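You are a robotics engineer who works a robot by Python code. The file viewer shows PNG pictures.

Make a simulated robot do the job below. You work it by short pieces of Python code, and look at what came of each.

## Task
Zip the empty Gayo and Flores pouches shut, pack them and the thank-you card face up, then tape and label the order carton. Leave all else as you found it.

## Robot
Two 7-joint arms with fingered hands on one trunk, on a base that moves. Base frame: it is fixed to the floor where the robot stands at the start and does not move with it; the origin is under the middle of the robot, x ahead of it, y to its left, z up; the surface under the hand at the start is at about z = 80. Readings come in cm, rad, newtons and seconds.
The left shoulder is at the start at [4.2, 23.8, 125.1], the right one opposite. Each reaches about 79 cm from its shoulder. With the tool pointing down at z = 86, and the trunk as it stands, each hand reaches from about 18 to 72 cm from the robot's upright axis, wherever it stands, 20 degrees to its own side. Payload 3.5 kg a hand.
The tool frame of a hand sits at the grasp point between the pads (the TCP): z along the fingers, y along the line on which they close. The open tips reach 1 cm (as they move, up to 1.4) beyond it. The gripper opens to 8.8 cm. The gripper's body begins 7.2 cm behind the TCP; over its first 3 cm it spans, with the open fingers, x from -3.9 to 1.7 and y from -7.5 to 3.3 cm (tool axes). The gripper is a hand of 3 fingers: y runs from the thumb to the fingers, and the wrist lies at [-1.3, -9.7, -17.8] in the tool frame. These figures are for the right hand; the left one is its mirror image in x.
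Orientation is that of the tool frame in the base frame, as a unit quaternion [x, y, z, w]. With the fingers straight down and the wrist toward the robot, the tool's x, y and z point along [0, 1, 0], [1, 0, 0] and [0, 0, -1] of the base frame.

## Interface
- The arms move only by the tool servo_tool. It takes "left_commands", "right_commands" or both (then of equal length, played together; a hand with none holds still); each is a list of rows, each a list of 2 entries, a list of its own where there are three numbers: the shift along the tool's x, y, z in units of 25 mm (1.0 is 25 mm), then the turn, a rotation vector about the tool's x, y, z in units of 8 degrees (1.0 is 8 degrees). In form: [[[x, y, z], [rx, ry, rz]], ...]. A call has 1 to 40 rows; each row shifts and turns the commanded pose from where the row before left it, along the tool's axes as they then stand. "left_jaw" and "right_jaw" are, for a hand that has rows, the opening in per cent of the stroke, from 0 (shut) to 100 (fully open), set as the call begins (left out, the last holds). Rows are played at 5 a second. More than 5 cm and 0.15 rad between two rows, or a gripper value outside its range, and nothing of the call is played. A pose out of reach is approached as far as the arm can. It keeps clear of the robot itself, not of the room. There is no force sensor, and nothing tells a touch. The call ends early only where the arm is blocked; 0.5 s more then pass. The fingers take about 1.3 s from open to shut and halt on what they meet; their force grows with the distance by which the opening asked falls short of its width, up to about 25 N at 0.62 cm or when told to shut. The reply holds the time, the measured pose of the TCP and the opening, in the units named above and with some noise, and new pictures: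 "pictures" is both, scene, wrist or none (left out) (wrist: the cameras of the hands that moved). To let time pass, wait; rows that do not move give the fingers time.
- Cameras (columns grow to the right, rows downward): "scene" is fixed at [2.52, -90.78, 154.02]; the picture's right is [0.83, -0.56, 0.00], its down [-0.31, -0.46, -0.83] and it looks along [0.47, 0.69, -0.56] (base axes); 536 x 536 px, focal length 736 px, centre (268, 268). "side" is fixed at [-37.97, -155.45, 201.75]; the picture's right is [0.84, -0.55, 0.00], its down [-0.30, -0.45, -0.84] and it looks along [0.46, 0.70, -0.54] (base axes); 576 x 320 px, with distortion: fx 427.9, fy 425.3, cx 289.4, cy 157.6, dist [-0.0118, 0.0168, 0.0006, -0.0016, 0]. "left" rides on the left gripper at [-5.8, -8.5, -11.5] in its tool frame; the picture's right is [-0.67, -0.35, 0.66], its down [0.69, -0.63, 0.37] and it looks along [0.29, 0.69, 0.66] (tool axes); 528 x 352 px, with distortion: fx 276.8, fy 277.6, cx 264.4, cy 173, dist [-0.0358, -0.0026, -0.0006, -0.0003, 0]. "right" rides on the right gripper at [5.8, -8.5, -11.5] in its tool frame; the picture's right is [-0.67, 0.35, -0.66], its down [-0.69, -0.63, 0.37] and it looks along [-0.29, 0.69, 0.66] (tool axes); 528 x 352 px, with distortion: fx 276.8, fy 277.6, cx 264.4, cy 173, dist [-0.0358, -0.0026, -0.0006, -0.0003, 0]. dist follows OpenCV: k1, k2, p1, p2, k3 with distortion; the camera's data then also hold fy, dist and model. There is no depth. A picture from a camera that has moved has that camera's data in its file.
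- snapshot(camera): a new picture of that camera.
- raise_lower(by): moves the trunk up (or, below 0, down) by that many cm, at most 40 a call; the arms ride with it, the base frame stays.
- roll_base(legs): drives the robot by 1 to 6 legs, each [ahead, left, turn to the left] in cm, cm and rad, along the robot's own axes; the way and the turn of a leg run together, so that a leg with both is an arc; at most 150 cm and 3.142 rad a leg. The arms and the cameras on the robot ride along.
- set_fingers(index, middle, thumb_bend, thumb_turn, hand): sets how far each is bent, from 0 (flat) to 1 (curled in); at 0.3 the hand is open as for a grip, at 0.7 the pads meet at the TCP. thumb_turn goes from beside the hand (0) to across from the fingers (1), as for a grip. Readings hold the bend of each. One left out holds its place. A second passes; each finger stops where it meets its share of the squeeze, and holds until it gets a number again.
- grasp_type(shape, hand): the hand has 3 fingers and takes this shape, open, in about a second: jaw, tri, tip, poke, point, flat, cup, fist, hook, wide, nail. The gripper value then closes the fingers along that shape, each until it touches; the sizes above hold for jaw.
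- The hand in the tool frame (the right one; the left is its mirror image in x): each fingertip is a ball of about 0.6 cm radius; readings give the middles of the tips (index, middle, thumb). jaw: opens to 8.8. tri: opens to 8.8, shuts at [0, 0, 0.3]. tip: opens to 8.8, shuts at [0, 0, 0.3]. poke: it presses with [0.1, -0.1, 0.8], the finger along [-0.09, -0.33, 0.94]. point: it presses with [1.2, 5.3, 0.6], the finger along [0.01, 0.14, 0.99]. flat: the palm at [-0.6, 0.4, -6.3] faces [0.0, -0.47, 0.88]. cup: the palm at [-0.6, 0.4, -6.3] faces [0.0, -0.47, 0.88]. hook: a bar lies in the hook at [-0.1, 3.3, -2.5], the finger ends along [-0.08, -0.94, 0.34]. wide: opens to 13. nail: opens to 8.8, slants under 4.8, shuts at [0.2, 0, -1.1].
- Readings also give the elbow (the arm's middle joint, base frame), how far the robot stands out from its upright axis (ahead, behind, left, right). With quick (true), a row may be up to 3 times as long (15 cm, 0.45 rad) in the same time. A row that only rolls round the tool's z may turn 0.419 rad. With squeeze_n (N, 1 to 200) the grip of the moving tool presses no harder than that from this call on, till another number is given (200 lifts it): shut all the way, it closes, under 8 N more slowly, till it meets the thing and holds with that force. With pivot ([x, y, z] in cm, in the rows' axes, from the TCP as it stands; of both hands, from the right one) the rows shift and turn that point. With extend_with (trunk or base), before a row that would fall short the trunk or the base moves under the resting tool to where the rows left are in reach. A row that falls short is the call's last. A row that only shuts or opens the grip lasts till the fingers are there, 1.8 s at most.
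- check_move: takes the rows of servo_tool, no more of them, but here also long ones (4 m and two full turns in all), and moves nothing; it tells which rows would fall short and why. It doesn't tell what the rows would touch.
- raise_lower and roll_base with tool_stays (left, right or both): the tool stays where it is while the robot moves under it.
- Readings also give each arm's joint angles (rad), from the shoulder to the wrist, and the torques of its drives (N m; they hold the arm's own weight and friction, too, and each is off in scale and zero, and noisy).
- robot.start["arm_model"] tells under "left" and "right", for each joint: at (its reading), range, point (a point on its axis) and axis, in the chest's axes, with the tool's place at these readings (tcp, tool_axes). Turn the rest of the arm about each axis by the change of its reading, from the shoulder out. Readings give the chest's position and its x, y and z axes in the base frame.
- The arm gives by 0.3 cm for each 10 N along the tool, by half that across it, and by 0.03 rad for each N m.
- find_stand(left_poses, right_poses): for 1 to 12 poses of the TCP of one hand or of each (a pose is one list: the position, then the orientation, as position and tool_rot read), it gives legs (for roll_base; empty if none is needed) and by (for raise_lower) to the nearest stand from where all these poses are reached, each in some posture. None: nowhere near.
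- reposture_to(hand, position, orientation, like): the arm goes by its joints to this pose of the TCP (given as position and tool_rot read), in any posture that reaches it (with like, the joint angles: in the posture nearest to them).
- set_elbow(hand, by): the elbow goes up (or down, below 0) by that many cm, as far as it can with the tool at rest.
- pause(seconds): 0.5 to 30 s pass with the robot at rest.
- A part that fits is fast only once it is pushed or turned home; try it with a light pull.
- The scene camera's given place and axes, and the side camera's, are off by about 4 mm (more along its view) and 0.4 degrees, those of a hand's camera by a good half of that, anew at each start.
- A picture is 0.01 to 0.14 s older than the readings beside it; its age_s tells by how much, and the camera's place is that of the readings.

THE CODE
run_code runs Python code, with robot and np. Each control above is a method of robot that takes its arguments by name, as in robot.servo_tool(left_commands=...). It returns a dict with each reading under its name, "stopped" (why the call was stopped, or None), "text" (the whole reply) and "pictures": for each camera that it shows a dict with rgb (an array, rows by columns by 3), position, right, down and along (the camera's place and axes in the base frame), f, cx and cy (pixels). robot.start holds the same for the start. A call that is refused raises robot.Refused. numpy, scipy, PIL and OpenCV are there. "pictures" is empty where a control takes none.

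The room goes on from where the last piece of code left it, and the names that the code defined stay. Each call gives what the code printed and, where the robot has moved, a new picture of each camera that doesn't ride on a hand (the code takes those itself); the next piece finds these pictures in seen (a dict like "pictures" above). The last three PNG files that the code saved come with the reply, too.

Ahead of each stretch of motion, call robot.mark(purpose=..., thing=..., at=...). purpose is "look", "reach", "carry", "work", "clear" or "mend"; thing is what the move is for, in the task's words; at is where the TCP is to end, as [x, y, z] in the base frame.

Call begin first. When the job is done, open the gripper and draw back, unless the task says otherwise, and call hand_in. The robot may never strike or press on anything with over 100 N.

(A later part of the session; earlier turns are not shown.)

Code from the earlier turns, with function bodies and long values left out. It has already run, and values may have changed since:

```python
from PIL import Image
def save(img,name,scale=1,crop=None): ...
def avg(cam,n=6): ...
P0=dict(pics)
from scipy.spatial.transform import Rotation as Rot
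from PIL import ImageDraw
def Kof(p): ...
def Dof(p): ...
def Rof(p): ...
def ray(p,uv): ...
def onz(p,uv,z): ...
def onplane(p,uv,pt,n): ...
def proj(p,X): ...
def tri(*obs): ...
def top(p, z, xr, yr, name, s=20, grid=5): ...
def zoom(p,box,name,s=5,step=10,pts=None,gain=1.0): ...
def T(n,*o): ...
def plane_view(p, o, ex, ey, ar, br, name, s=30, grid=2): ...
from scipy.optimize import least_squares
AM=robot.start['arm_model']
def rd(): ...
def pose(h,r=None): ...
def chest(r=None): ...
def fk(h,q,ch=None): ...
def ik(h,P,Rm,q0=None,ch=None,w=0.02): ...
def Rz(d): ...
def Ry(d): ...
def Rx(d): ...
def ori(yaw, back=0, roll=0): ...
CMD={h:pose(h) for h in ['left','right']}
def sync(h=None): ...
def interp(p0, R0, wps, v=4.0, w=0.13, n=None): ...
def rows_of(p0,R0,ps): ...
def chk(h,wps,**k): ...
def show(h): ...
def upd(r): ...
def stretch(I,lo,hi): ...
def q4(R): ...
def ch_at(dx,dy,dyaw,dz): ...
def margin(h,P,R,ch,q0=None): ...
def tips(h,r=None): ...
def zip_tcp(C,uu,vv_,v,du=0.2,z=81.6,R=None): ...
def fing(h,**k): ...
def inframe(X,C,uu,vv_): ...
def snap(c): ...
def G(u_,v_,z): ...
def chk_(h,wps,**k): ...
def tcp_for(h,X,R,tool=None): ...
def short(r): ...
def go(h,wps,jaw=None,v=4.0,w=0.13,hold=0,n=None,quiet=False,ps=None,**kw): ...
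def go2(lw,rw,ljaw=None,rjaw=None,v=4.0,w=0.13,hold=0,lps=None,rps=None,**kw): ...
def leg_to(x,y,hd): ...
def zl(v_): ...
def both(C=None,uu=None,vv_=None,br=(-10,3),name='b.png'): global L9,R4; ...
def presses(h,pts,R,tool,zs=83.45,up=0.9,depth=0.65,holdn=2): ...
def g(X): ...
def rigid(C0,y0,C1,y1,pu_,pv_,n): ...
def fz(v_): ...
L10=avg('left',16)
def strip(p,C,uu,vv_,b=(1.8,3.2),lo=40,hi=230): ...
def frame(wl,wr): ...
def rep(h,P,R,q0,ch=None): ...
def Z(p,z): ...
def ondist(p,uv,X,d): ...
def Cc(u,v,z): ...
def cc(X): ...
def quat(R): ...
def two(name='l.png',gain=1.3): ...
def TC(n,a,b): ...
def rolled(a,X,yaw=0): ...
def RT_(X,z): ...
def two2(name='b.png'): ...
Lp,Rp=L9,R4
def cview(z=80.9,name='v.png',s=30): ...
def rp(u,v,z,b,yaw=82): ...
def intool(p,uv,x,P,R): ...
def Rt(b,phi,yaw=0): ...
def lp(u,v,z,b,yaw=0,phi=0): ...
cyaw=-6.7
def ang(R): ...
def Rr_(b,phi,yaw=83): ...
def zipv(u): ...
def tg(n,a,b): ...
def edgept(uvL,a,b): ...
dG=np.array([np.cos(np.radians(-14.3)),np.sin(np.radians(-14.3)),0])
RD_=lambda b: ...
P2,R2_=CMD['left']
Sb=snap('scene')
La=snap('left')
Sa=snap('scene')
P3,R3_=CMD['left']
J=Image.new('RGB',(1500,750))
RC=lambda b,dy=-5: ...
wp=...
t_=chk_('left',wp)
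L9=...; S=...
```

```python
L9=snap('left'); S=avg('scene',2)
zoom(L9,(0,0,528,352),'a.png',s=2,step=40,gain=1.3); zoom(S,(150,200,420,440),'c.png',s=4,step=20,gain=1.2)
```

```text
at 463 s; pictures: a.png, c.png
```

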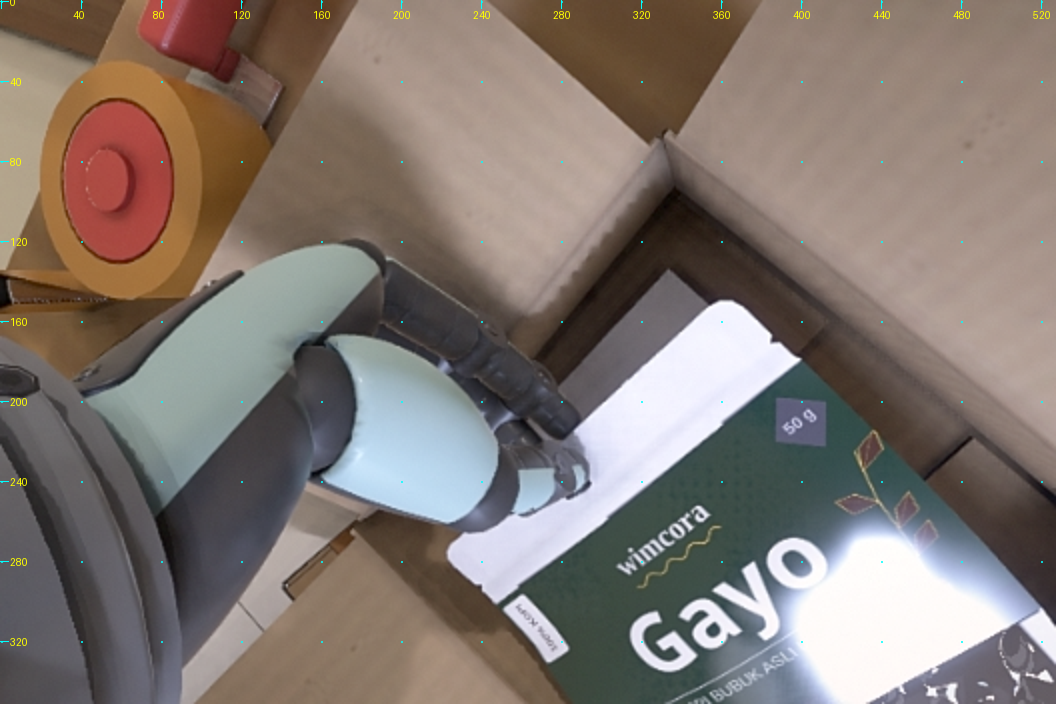

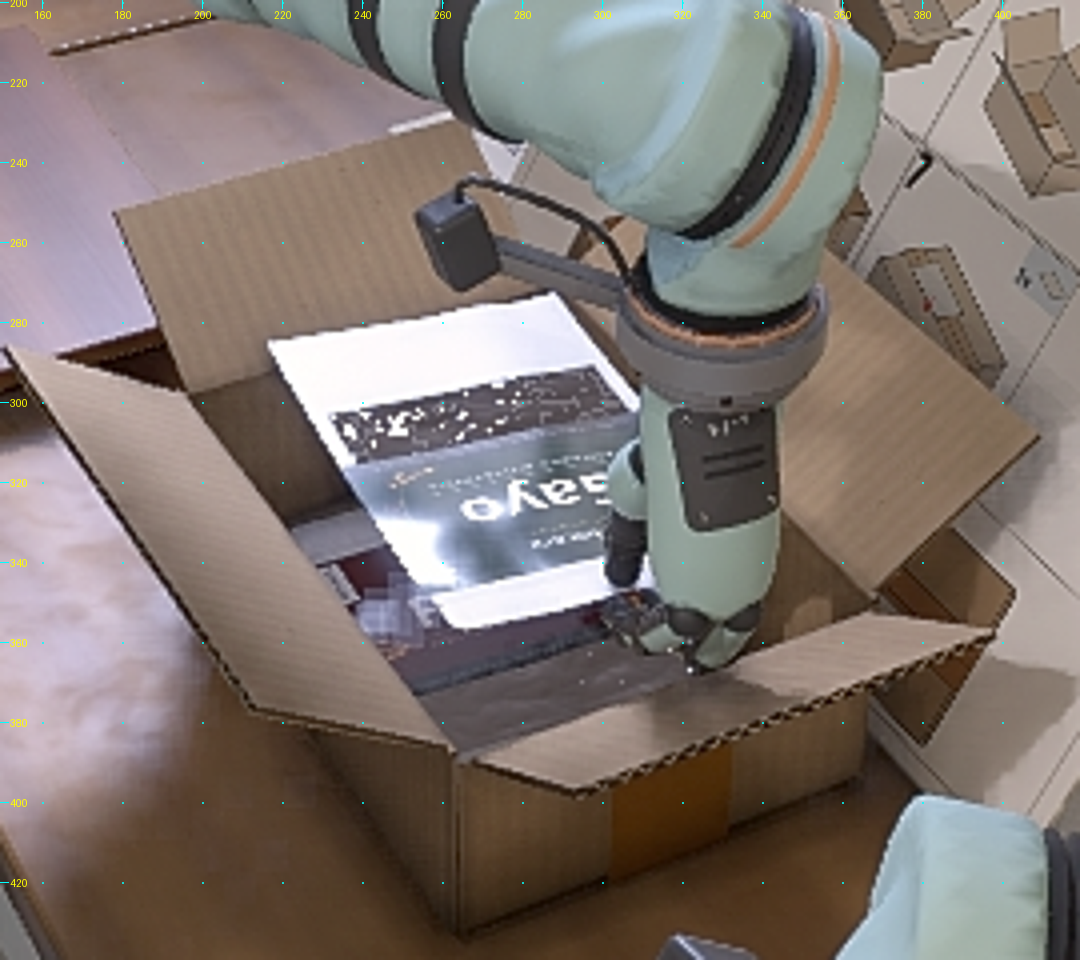

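```python
wp=[(Cc(-0.5,-8.9,89.6),RC(34,-8),0.7)]
ps=interp(*CMD['left'],wp); ps+= [ps[-1]]*2
go('left',None,ps=ps,quiet=True)
Sa=snap('scene'); La=snap('left')
zoom(La,(0,0,528,352),'a.png',s=2,step=40,gain=1.3); zoom(Sa,(150,200,420,440),'c.png',s=4,step=20,gain=1.2)
```

```text
at 464 s; pictures: scene, side, a.png, c.png
```

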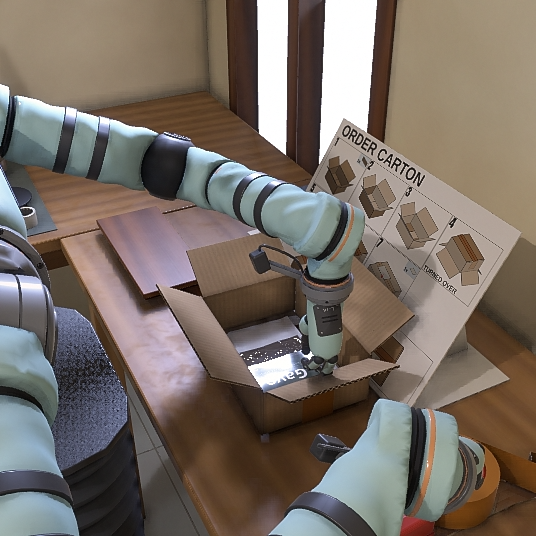

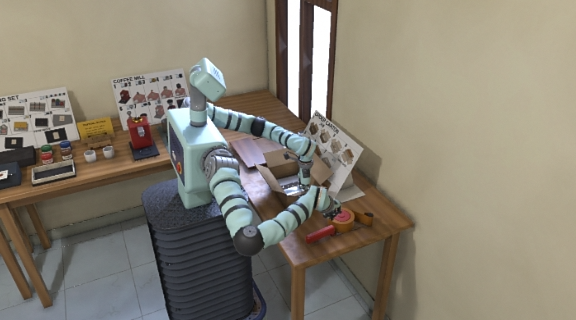

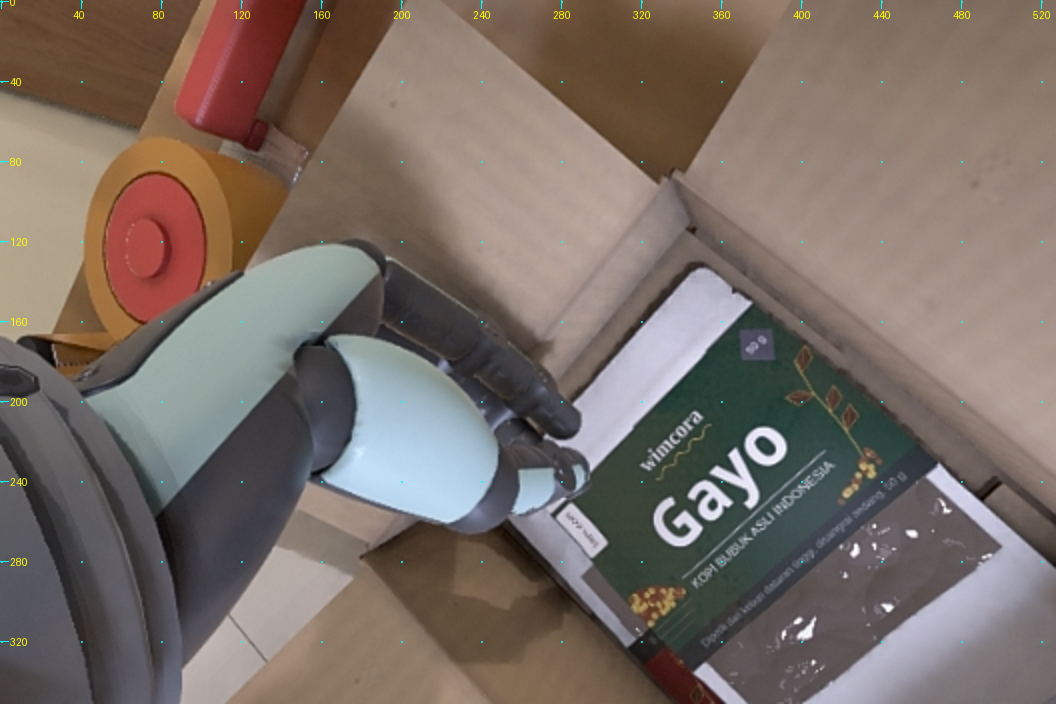

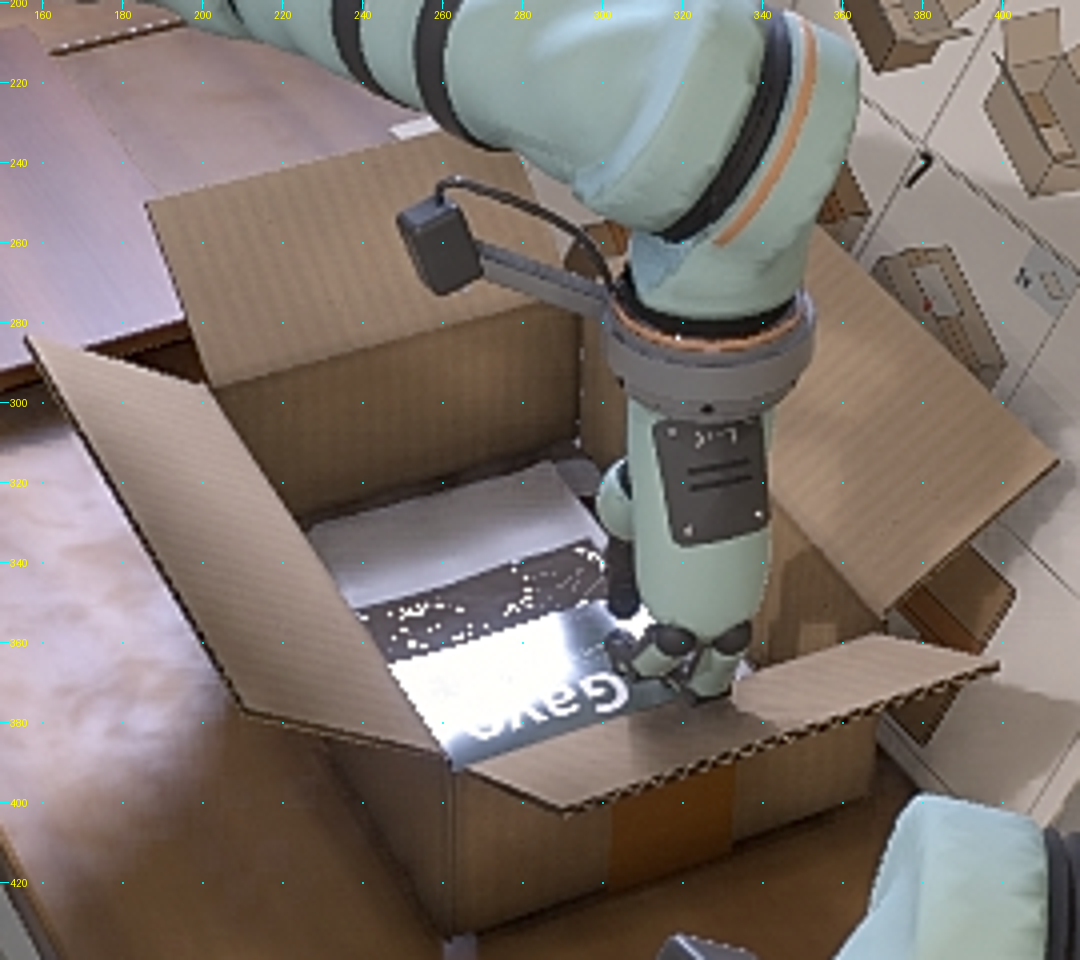

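```python
S=avg('scene',4); L9=avg('left',2)
def carton_fit(S,uvs,zb=87.4):
    loc={'NL':(-7.95,11.25),'FL':(7.95,11.25),'FR':(7.95,-11.25),'NR':(-7.95,-11.25)}
    A=np.array([loc[k] for k in uvs]); B=np.array([onz(S,uvs[k],zb)[:2] for k in uvs])
    a0,b0=A.mean(0),B.mean(0); H=(A-a0).T@(B-b0); th=np.arctan2(H[0,1]-H[1,0],H[0,0]+H[1,1])
    R2=np.array([[np.cos(th),-np.sin(th)],[np.sin(th),np.cos(th)]]); c=b0-R2@a0
    print('centre',np.round(c,2),'yaw',round(np.degrees(th),1),'res',np.round(B-(A@R2.T+c),2).tolist()); return c,np.degrees(th)
carton_fit(S,{'NL':(202,296),'FL':(294.5,275),'FR':(371,354),'NR':(263,391)})
carton_fit(S,{'NL':(197.5,297),'FL':(288,272.5),'FR':(368.5,349),'NR':(264,389)})
lo,hi=np.array(AM['left']['range']).T
rng=np.random.default_rng(0)
def sols(h,P,R,n=30,ch=None):
    lo,hi=np.array(AM[h]['range']).T; out=[]
    for i in range(n):
        q0=lo+(hi-lo)*rng.uniform(0.15,0.85,7)
        q,e=ik(h,np.array(P,float),R,q0=q0,ch=ch)
        if e<0.3:
            pts=fk(h,q,ch)[2]; out.append((np.min(np.minimum(q-lo,hi-q)),q,pts[3],pts[5]))
    out.sort(key=lambda t:-t[0]); return out
for yw in (82,127,172):
    for b in (55,75):
        o=sols('left',[68,8,82],ori(yw,b),14)
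        print(yw,b,len(o))
        for m,q,el,wr in o[:3]: print('    marg %.2f'%m,np.round(q,2),'elbow',np.round(el),'wrist',np.round(wr))
```

```text
centre [ 51.69 -22.34] yaw -9.2 res [[0.18, 0.39], [-0.43, -0.49], [0.5, 0.14], [-0.24, -0.04]]
centre [ 51.59 -21.7 ] yaw -6.5 res [[0.15, 0.21], [-0.3, -0.41], [0.44, 0.21], [-0.29, -0.01]]
82 55 12
    marg 0.88 [ 1.2   0.99 -1.54  0.92 -1.36  1.25 -1.97] elbow [ 43.  21. 113.] wrist [ 68.  17. 100.]
    marg 0.88 [ 1.24  0.99 -1.64  0.92 -1.27  1.21 -1.98] elbow [ 43.  21. 114.] wrist [ 68.  17. 100.]
    marg 0.88 [ 1.25  0.98 -1.67  0.92 -1.24  1.2  -1.98] elbow [ 43.  21. 114.] wrist [ 68.  17. 100.]
82 75 12
    marg 0.27 [ 1.11  0.75 -1.51  0.31 -1.07  1.65 -2.59] elbow [ 44.  16. 108.] wrist [69. 23. 96.]
    marg 0.27 [ 1.12  0.75 -1.58  0.3  -0.99  1.65 -2.6 ] elbow [ 44.  16. 108.] wrist [69. 23. 96.]
    marg 0.27 [ 1.17  0.46  1.91  0.3  -0.2  -1.98  1.5 ] elbow [ 44.  13. 107.] wrist [69. 23. 96.]
127 55 12
    marg 1.03 [ 1.15  1.17 -1.54  1.39 -1.61  0.83 -0.66] elbow [ 40.  25. 115.] wrist [ 62.  14. 100.]
    marg 0.81 [ 1.29  1.17 -1.76  1.39 -1.44  0.72 -0.67] elbow [ 41.  24. 117.] wrist [ 62.  14. 100.]
    marg 0.81 [ 0.79  1.07 -0.91  1.38 -2.06  1.2  -0.77] elbow [ 37.  26. 108.] wrist [ 62.  14. 100.]
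127 75 14
    marg 1.13 [ 0.69  1.15 -0.98  1.39 -1.5   0.68 -0.96] elbow [ 34.  28. 108.] wrist [58. 19. 96.]
    marg 1.12 [ 0.91  1.22 -1.36  1.39 -1.14  0.49 -1.05] elbow [ 36.  28. 112.] wrist [58. 19. 96.]
    marg 0.89 [ 0.46  0.94 -0.46  1.37 -1.97  1.03 -1.03] elbow [ 31.  26. 102.] wrist [58. 19. 96.]
172 55 11
    marg 0.76 [ 1.34  1.12 -1.79  1.57 -2.1   0.81  0.74] elbow [ 42.  23. 118.] wrist [ 59.   8. 100.]
    marg 0.56 [ 1.04  1.12 -1.33  1.57 -2.3   1.06  0.54] elbow [ 39.  25. 113.] wrist [ 59.   8. 100.]
    marg 0.46 [ 0.9   1.08 -1.12  1.56 -2.41  1.19  0.43] elbow [ 38.  25. 110.] wrist [ 59.   8. 100.]
172 75 14
    marg 0.81 [ 0.58  1.04 -0.87  1.7   0.78 -0.99 -1.92] elbow [ 33.  27. 105.] wrist [53.  9. 96.]
    marg 0.80 [ 0.7   1.1  -1.06  1.71  0.76 -0.92 -1.8 ] elbow [ 35.  27. 107.] wrist [53.  9. 96.]
    marg 0.80 [ 1.09  1.17 -1.61  1.71  0.62 -0.75 -1.43] elbow [ 39.  26. 114.] wrist [53.  9. 96.]
at 464 s; pictures: none, as the robot has not moved
```

```python
robot.mark(purpose='clear',thing='Gayo pouch',at=list(map(float,Cc(-1,-2,99))))
fing('left',index=0.69,middle=0.69,thumb_bend=0.55)
RK=ori(175.6,58)
w1=[(Cc(-0.5,-6.5,93),RC(34,-10),2.0),(Cc(-1,-2,99),ori(-120,40),3.0)]
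w2=[(np.array([56,-4,100.]),ori(-155,52),3.5),(np.array([61,6.5,94.]),ori(-180,57),3.0),(np.array([63.0,7.3,87.5]),RK,2.0)]
t_=chk_('left',w1+w2); print(t_)
if t_.startswith('every'):
    go('left',w1,quiet=True); Lc=snap('left'); 
    robot.mark(purpose='reach',thing='thank-you card',at=[68,7,82])
    go('left',w2); L9=avg('left',4)
    J=Image.new('RGB',(1056,1408)); J.paste(zoom(Lc,(0,0,528,352),None,s=2,step=40,gain=1.3),(0,0)); J.paste(zoom(L9,(0,0,528,352),None,s=2,step=40,gain=1.3),(0,704)); J.save('l.png')
```

```text
left t 465.7 bend [0.68, 0.69, 0.57, 1.0] w 1.67 tips [[-0.47, 0.69, 0.43], [0.84, 0.53, 0.48], [0.31, -2.33, 0.32]] None
every row is in reach
left t 471.7 pos [63.04  7.53 87.5 ] err [0.04 0.23 0.  ] rot err deg [ 0.4  -0.01  0.17] w 1.58 bend [0.68, 0.7, 0.6, 1.0] tips [[-0.47, 0.69, 0.43], [0.89, 0.73, 0.28], [0.21, -2.28, 0.26]] 
  q [0.401, 0.693, -0.225, 1.908, 1.264, -2.009, -1.93] tq [8.73, 6.22, 3.41, 3.5, -0.25, 0.0, -0.01] elbow [30.03, 22.31, 96.58] stopped None
at 472 s; pictures: scene, side, l.png
```

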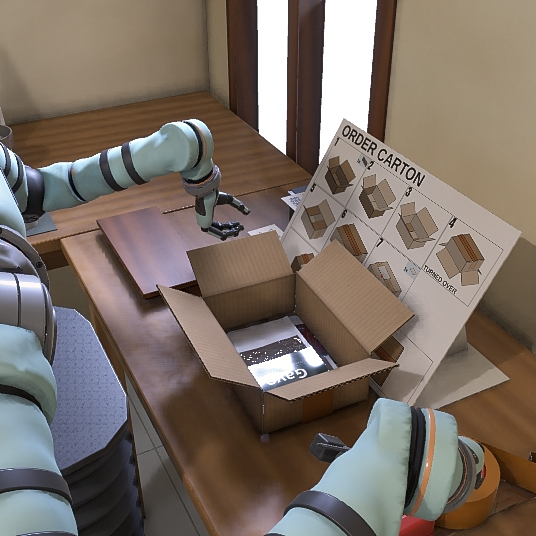

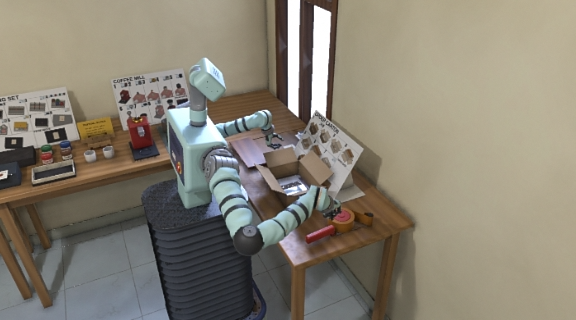

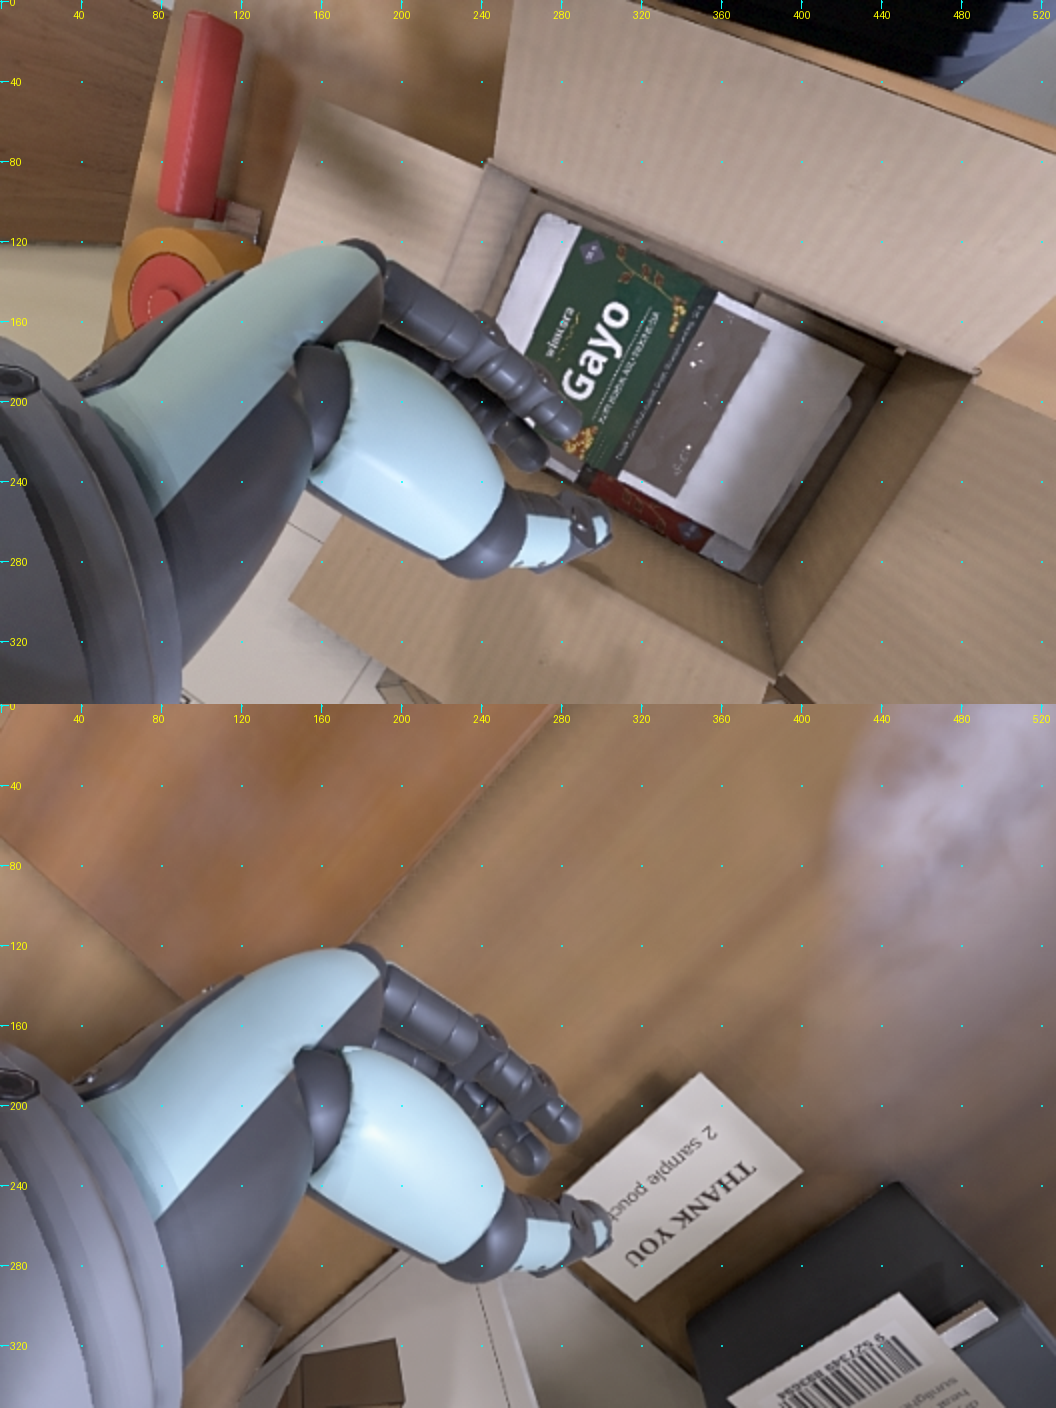

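```python
J=Image.new('RGB',(1500,1300))
J.paste(zoom(L9,(270,170,420,310),None,s=5,step=10),(0,0))
J.paste(zoom(L10,(100,0,260,130),None,s=4,step=10),(760,0))
J.paste(zoom(P0['left'],(310,130,420,225),None,s=6,step=10,gain=1.3),(0,710))
J.paste(zoom(Lp,(60,70,170,140),None,s=7,step=10,gain=1.3),(700,710))
J.save('a.png')
print(L9['position'],L10['position'],P0['left']['position'],Lp['position'])
```

```text
[ 58.31  13.51 100.74] [63.94  6.72 97.49] [ 47.35   4.08 117.94] [ 45.58 -13.81 107.4 ]
at 472 s; pictures: a.png
```

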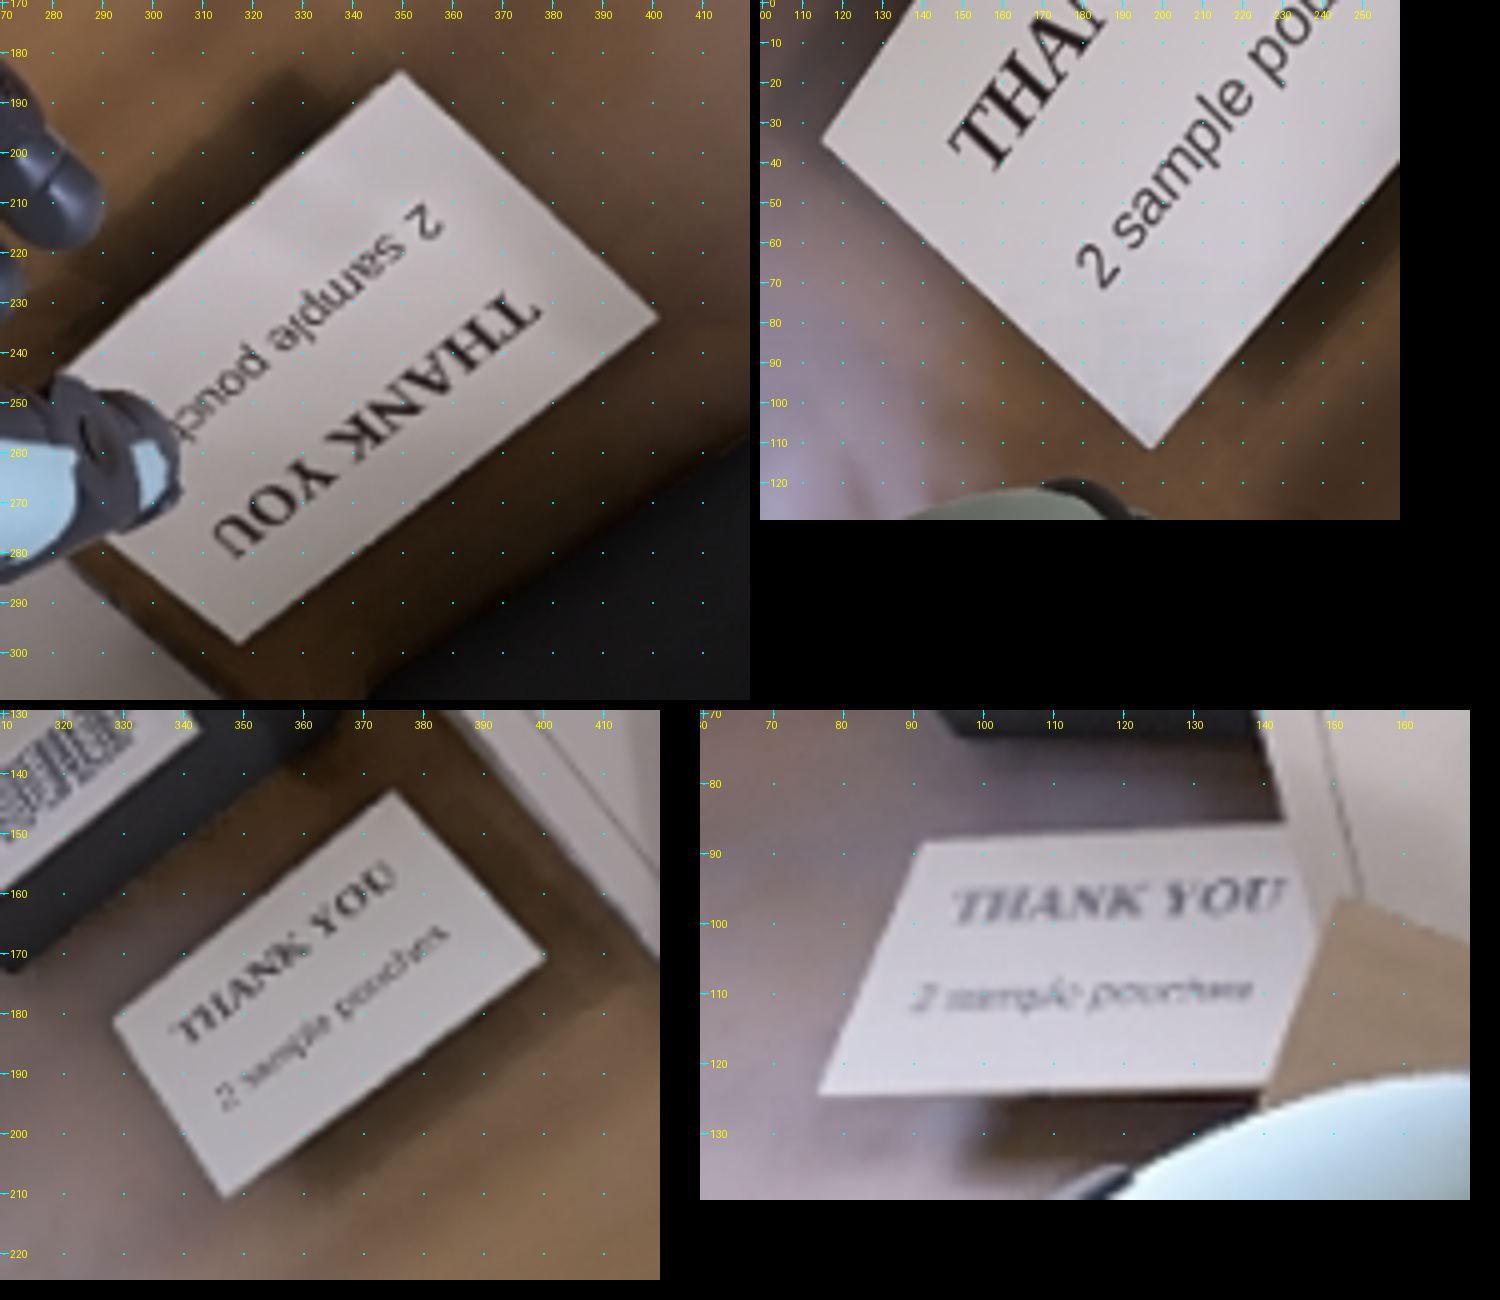

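```python
V={'NL':[(L9,(349.7,183.2)),(L10,(197,111.8)),(P0['left'],(346.9,211)),(Lp,(76.4,124.5))],
   'FL':[(L9,(401.2,232.9)),(L10,(114.6,34.7)),(P0['left'],(328,181.2)),(Lp,(91.3,88.2))],
   'FR':[(L9,(317,298.6)),(P0['left'],(374.8,142.3))]}
for k,v in V.items():
    X,e=tri(*v); print(k,np.round(X,2),np.round(e,2))
    for j in range(1,len(v)): X,e=tri(v[0],v[j]); print('    ',j,np.round(X,2),np.round(e,2))
for z in (81.6,81.9,82.2):
    a,b,c_=onz(L9,(349.7,183.2),z),onz(L9,(401.2,232.9),z),onz(L9,(317,298.6),z); m=onz(L9,(282,243.5),z)
    print(z,np.round(a,2),np.round(b,2),np.round(c_,2),np.round(m,2),np.round([np.linalg.norm(a-b),np.linalg.norm(b-c_)],2))
print('block foot',np.round(onz(L9,(326,183),80),2),np.round(onz(Lp,(99,133),80),2))
top(L9,81.9,(62,80),(-2,16),'a.png',s=50,grid=1)
```

```text
NL [67.03 11.02 82.12] [0.12 0.14 0.23 0.14]
     1 [66.83 11.01 82.38] [0.04 0.04]
     2 [66.76 11.   82.77] [0.14 0.14]
     3 [67.01 10.93 82.01] [0.04 0.04]
FL [72.93 10.56 82.15] [0.15 0.19 0.31 0.1 ]
     1 [72.52 10.55 82.53] [0.03 0.03]
     2 [72.86 10.53 82.4 ] [0.22 0.22]
     3 [72.86 10.46 82.09] [0.03 0.03]
FR [72.35  1.61 82.23] [0.23 0.23]
     1 [72.35  1.61 82.23] [0.23 0.23]
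81.6 [67.16 10.89 81.6 ] [73.2  10.39 81.6 ] [72.53  1.28 81.6 ] [66.59  3.71 81.6 ] [6.06 9.14]
81.9 [67.02 10.93 81.9 ] [72.97 10.44 81.9 ] [72.31  1.47 81.9 ] [66.46  3.86 81.9 ] [5.97 8.99]
82.2 [66.88 10.97 82.2 ] [72.73 10.49 82.2 ] [72.09  1.66 82.2 ] [66.33  4.01 82.2 ] [5.87 8.85]
block foot [66.43  9.5  80.  ] [67.   9.2 80. ]
at 472 s; pictures: a.png
```

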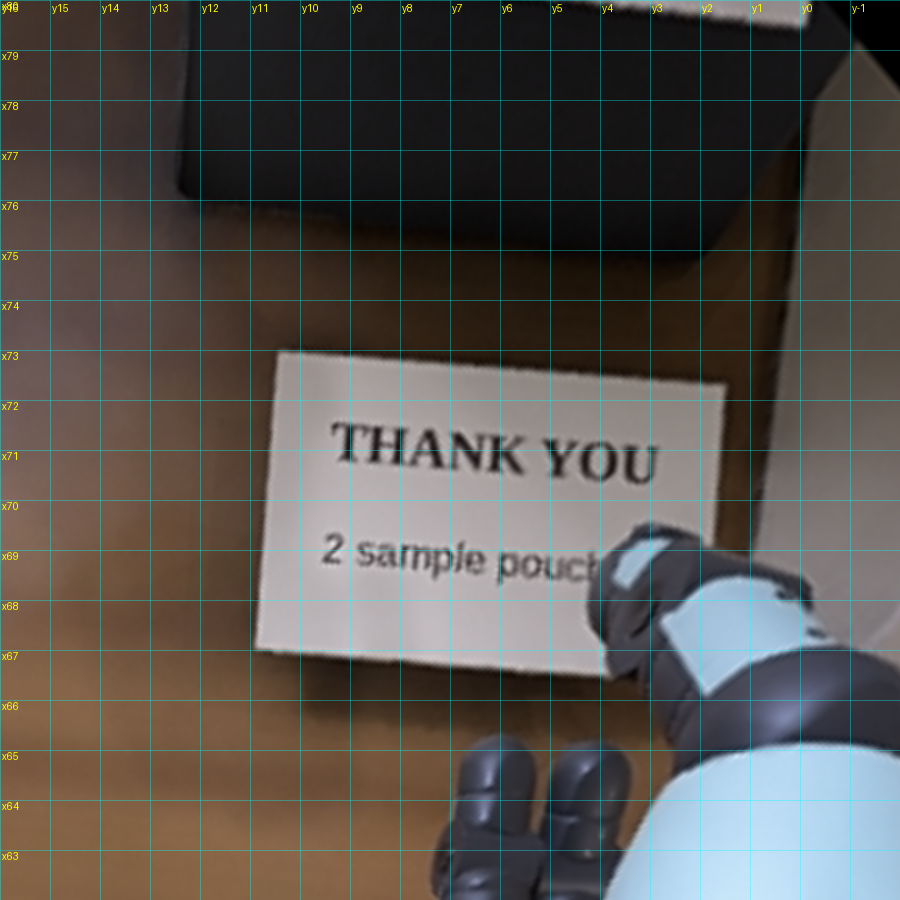

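```python
dK=np.array([np.cos(np.radians(-4.5)),np.sin(np.radians(-4.5)),0])
Pk=np.array([66.67,6.45,81.8])+0.72*dK
wp=[(Pk-3.0*dK+[0,0,1.6],RK,1.6),(Pk-2.2*dK,RK,0.8),(Pk,RK,0.55)]
print(chk_('left',wp))
robot.mark(purpose='reach',thing='thank-you card',at=list(map(float,Pk)))
go('left',wp)
print(np.round(tips('left'),2))
La=avg('left',2); zoom(La,(170,100,470,352),'a.png',s=4,step=20,gain=1.3)
```

```text
every row is in reach
left t 474.0 pos [67.25  6.41 82.01] err [-0.14  0.02  0.21] rot err deg [-0.02  0.3   0.12] w 1.58 bend [0.68, 0.7, 0.6, 1.0] tips [[-0.47, 0.69, 0.43], [0.89, 0.73, 0.28], [0.21, -2.28, 0.26]] 
  q [0.48, 0.604, -0.288, 1.614, 1.079, -1.759, -2.14] tq [7.69, 5.42, 2.59, 1.74, -0.45, -0.08, 0.04] elbow [32.28, 19.26, 95.97] stopped None
[[67.28  6.88 81.2 ]
 [67.03  5.53 81.24]
 [68.67  6.09 83.8 ]]
at 474 s; pictures: scene, side, a.png
```

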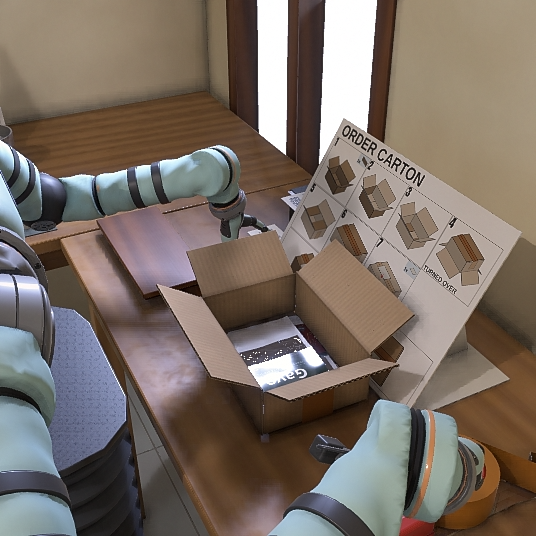

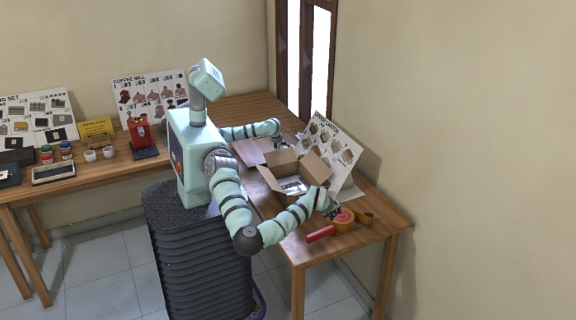

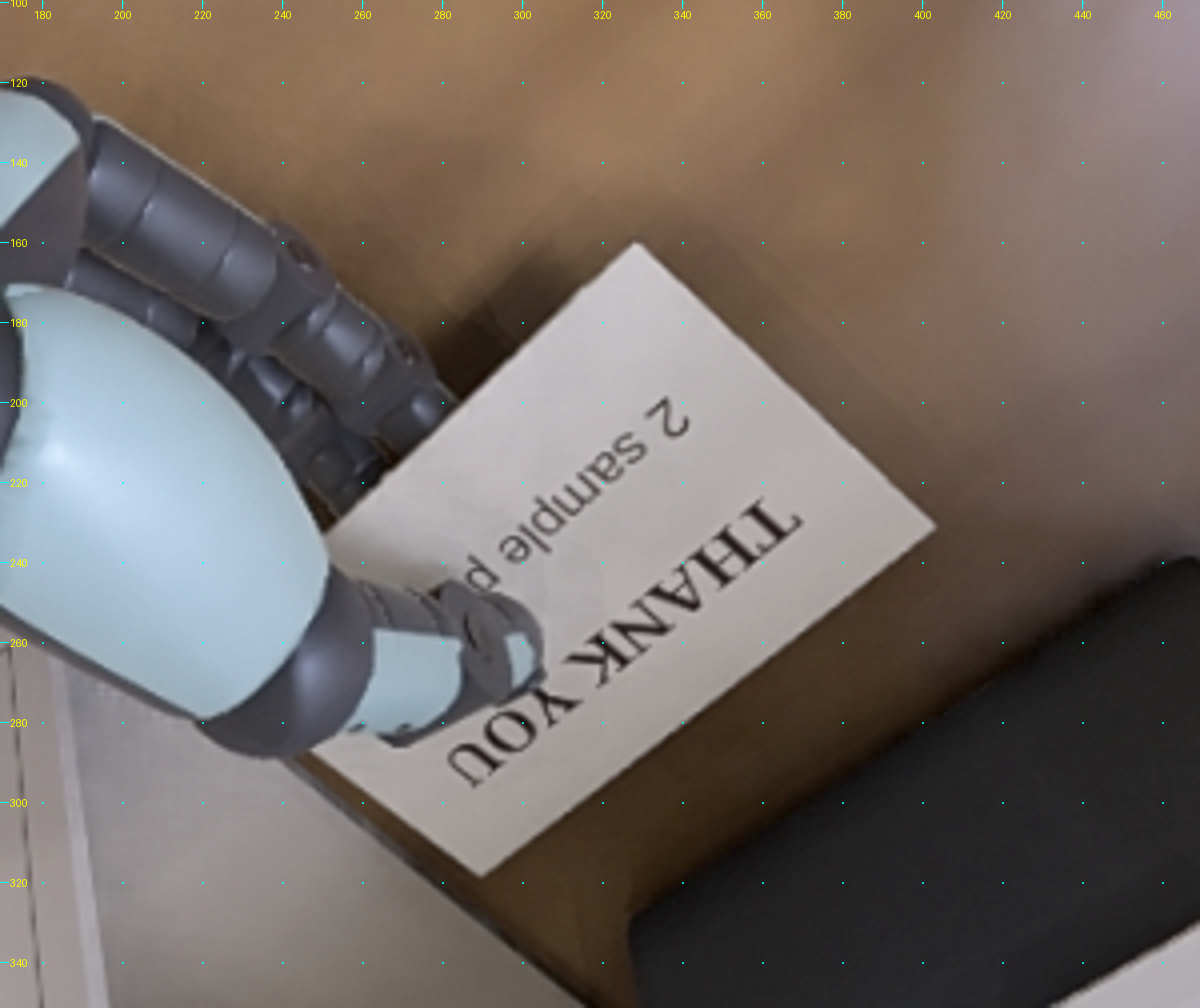

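```python
for z in (81.9,):
    print([np.round(onz(La,uv,z),2) for uv in [(328.5,159.7),(403.4,230.6),(289.5,318.4),(284,199),(252,230.5)]])
I=top(La,81.9,(63,75),(0,13),None,s=70,grid=1)
d=ImageDraw.Draw(I)
for t in tips('left')[:2]:
    uv=proj(La,[t])[0]; X=onz(La,uv,81.9); x=(13-X[1])*70; y=(75-X[0])*70; d.ellipse([x-42,y-42,x+42,y+42],outline=(255,0,255))
I.save('a.png')
```

```text
[array([66.96, 11.03, 81.9 ]), array([72.88, 10.59, 81.9 ]), array([72.19,  1.64, 81.9 ]), array([66.59,  7.94, 81.9 ]), array([66.43,  5.3 , 81.9 ])]
at 474 s; pictures: a.png
```

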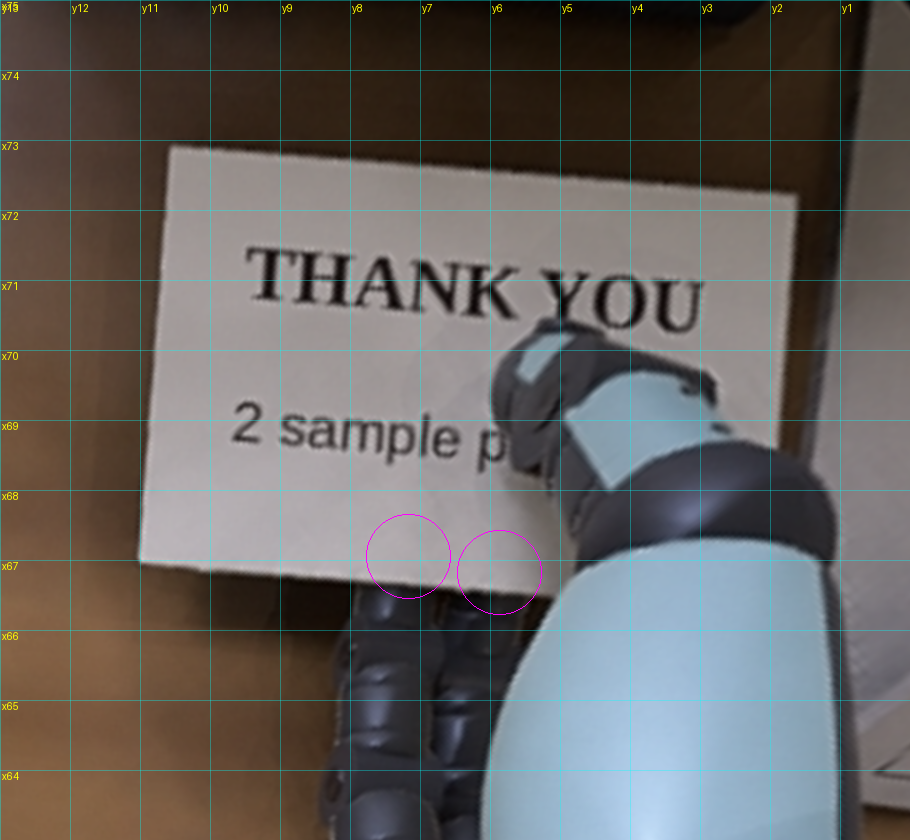

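```python
robot.mark(purpose='reach',thing='thank-you card',at=list(map(float,Pk)))
fing('left',thumb_bend=0.71)
La=snap('left')
robot.mark(purpose='carry',thing='thank-you card',at=list(map(float,Cc(0,0,84))))
go('left',[(Pk+[0,0,2.5]-0.3*dK,ori(175.6,61),0.8),(Pk+[0,0,4.5]-2.0*dK,ori(175.6,65),1.2)])
L9=snap('left'); S=avg('scene',3)
J=Image.new('RGB',(1800,756)); J.paste(zoom(La,(170,100,470,352),None,s=3,step=20,gain=1.3),(0,0)); J.paste(zoom(L9,(170,100,470,352),None,s=3,step=20,gain=1.3),(900,0)); J.save('a.png')
zoom(S,(200,170,310,260),'c.png',s=9,step=10)
```

```text
left t 475.3 bend [0.68, 0.69, 0.7, 1.0] w 0.16 tips [[-0.47, 0.69, 0.43], [0.89, 0.73, 0.28], [0.12, -0.81, 0.31]] None
left t 477.1 pos [65.37  6.64 86.23] err [-0.02  0.09 -0.07] rot err deg [-0.01  0.21  0.06] w 0.01 bend [0.68, 0.64, 0.71, 1.0] tips [[-0.53, 0.69, 0.34], [0.92, 1.22, 0.41], [-0.01, -0.53, 0.23]] 
  q [0.389, 0.649, -0.244, 1.852, 1.045, -1.782, -2.063] tq [8.7, 6.35, 3.48, 3.68, -0.21, 0.07, 0.01] elbow [29.88, 21.08, 95.51] stopped None
at 477 s; pictures: scene, side, a.png, c.png
```

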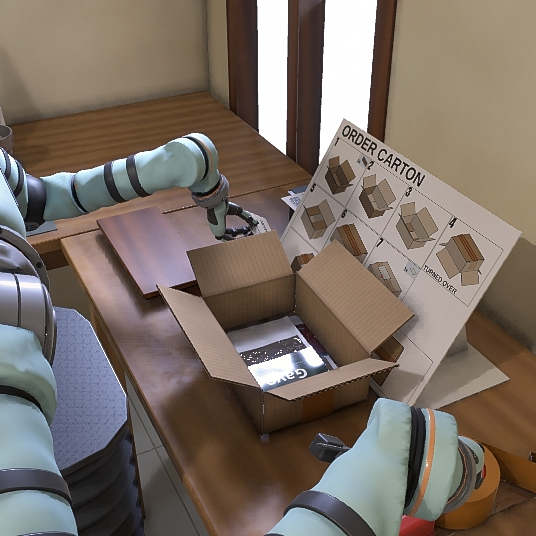

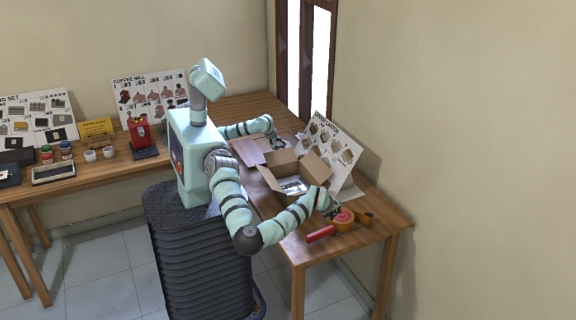

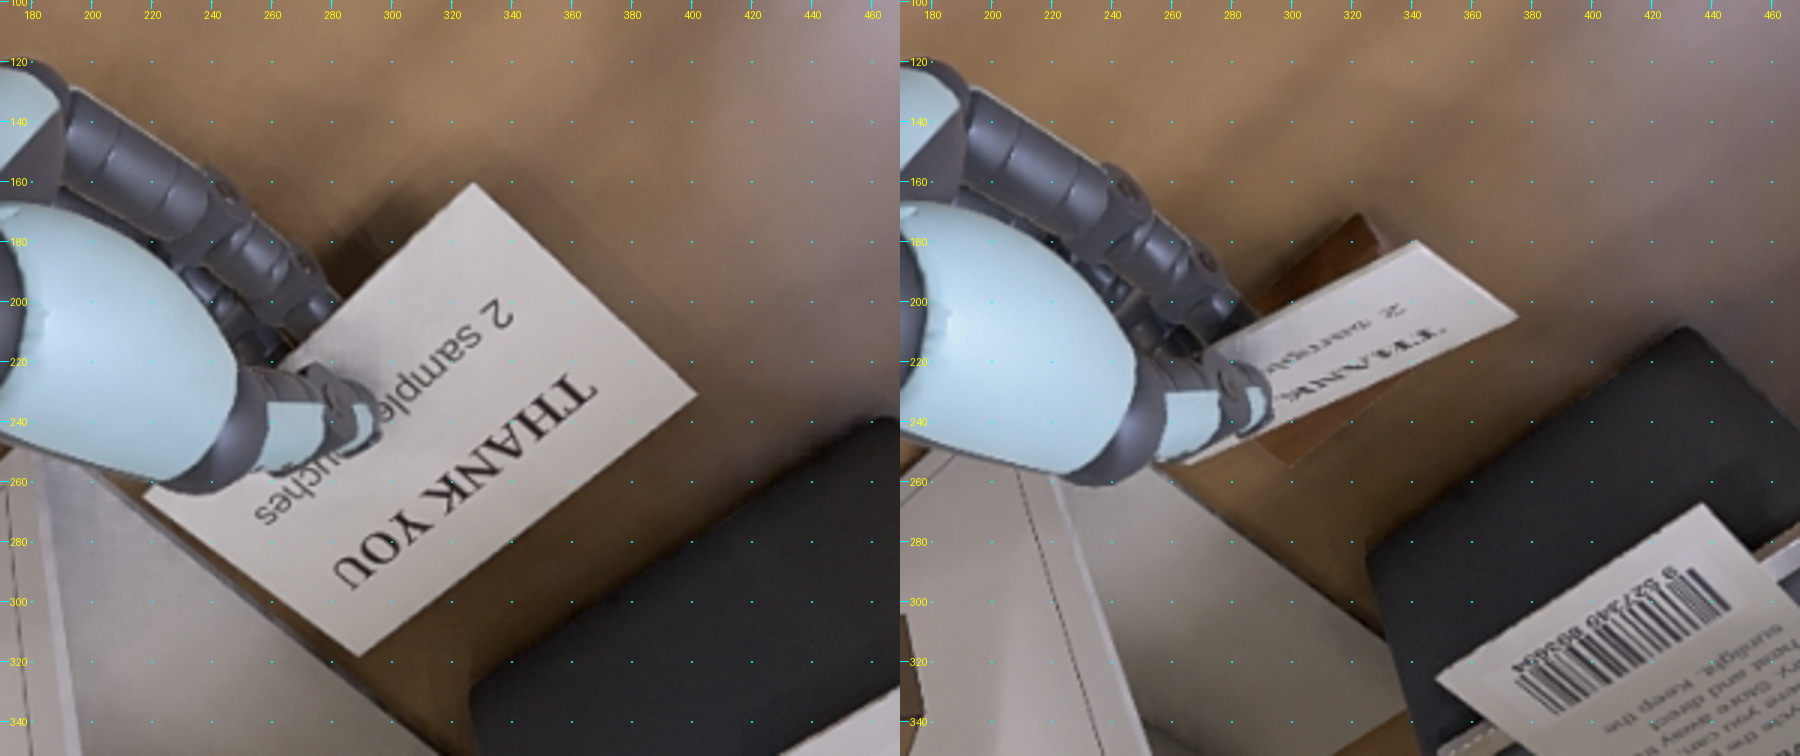

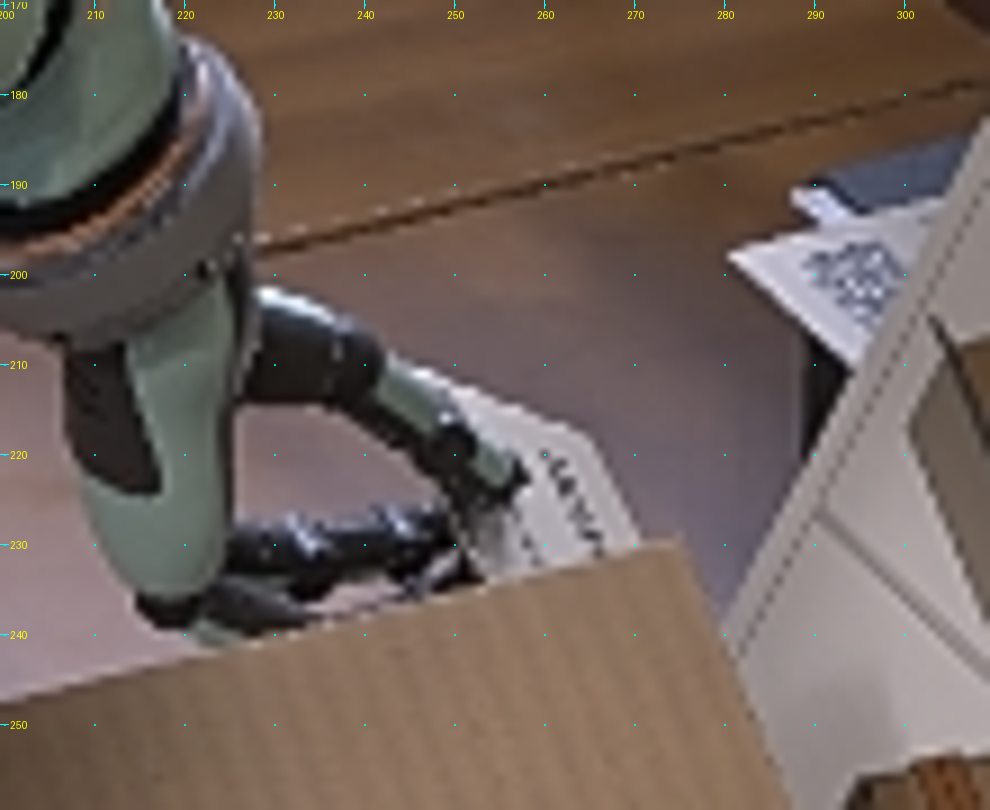

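```python
Lk=avg('left',3)
pT,RT0=pose('left')
obj=np.array([[0,4.5,0],[6,4.5,0],[6,-4.5,0],[0,0,0.]])  # x away from the near edge, y left
def fitcard(p,uvs,X0,R0,edge=None):
    def f(x):
        R=Rot.from_rotvec(x[3:]).as_matrix()@R0; P=X0+x[:3]+obj@R.T
        res=list((proj(p,P[:3])-np.array(uvs)).ravel())
        if edge is not None:
            a,b=proj(p,P[[0,3]]); d=(b-a)/np.linalg.norm(b-a); res.append(np.cross(np.append(d,0),np.append(np.array(edge)-a,0))[2])
        mid=(tips('left')[0]+tips('left')[2])/2; res.append(8*((mid-P[3])@R[:,2]))
        return res
    s=least_squares(f,np.zeros(6)); R=Rot.from_rotvec(s.x[3:]).as_matrix()@R0
    return X0+s.x[:3],R,s.fun
Xc,Rc,res=fitcard(Lk,[(342,179),(375.5,205),(264,254)],pT-0.6*dK,Rz(-4.5)@Rot.from_rotvec([0,np.radians(30),0]).as_matrix(),edge=(275,213))
print(np.round(res,1)); print('world normal',np.round(Rc[:,2],2),'x',np.round(Rc[:,0],2))
Xct=RT0.T@(Xc-pT); Rct=RT0.T@Rc; print('tool: origin',np.round(Xct,2),'normal',np.round(Rct[:,2],2),'x',np.round(Rct[:,0],2))
print('pinch in card',np.round(Rc.T@((tips('left')[0]+tips('left')[2])/2-Xc),2))
c_,y_=carton_fit(avg('scene',2),{'NL':(202,296),'FL':(294.5,275),'FR':(371,354),'NR':(263,391)})
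for n,uv in [('NR',(245,80)),('NL',(488,186)),('FL',(389,337))]: print(n,np.round(onz(Lc,uv,88),2))
zoom(Lk,(200,150,400,280),'a.png',s=6,step=10,pts=Xc+obj@Rc.T,gain=1.3)
```

```text
[-0.   0.1  0.3 -0.2 -0.3  0.2  0.1  0.6]
world normal [ 0.51 -0.31  0.8 ] x [ 0.82 -0.09 -0.56]
tool: origin [-0.21 -0.01 -0.98] normal [ 0.28 -0.95  0.14] x [0.03 0.15 0.99]
pinch in card [1.26 0.12 0.08]
centre [ 51.69 -22.34] yaw -9.2 res [[0.18, 0.39], [-0.43, -0.49], [0.5, 0.14], [-0.24, -0.04]]
NR [ 41.64 -31.99  88.  ]
NL [45.33 -9.95 88.  ]
FL [ 61.   -12.58  88.  ]
at 477 s; pictures: a.png
```

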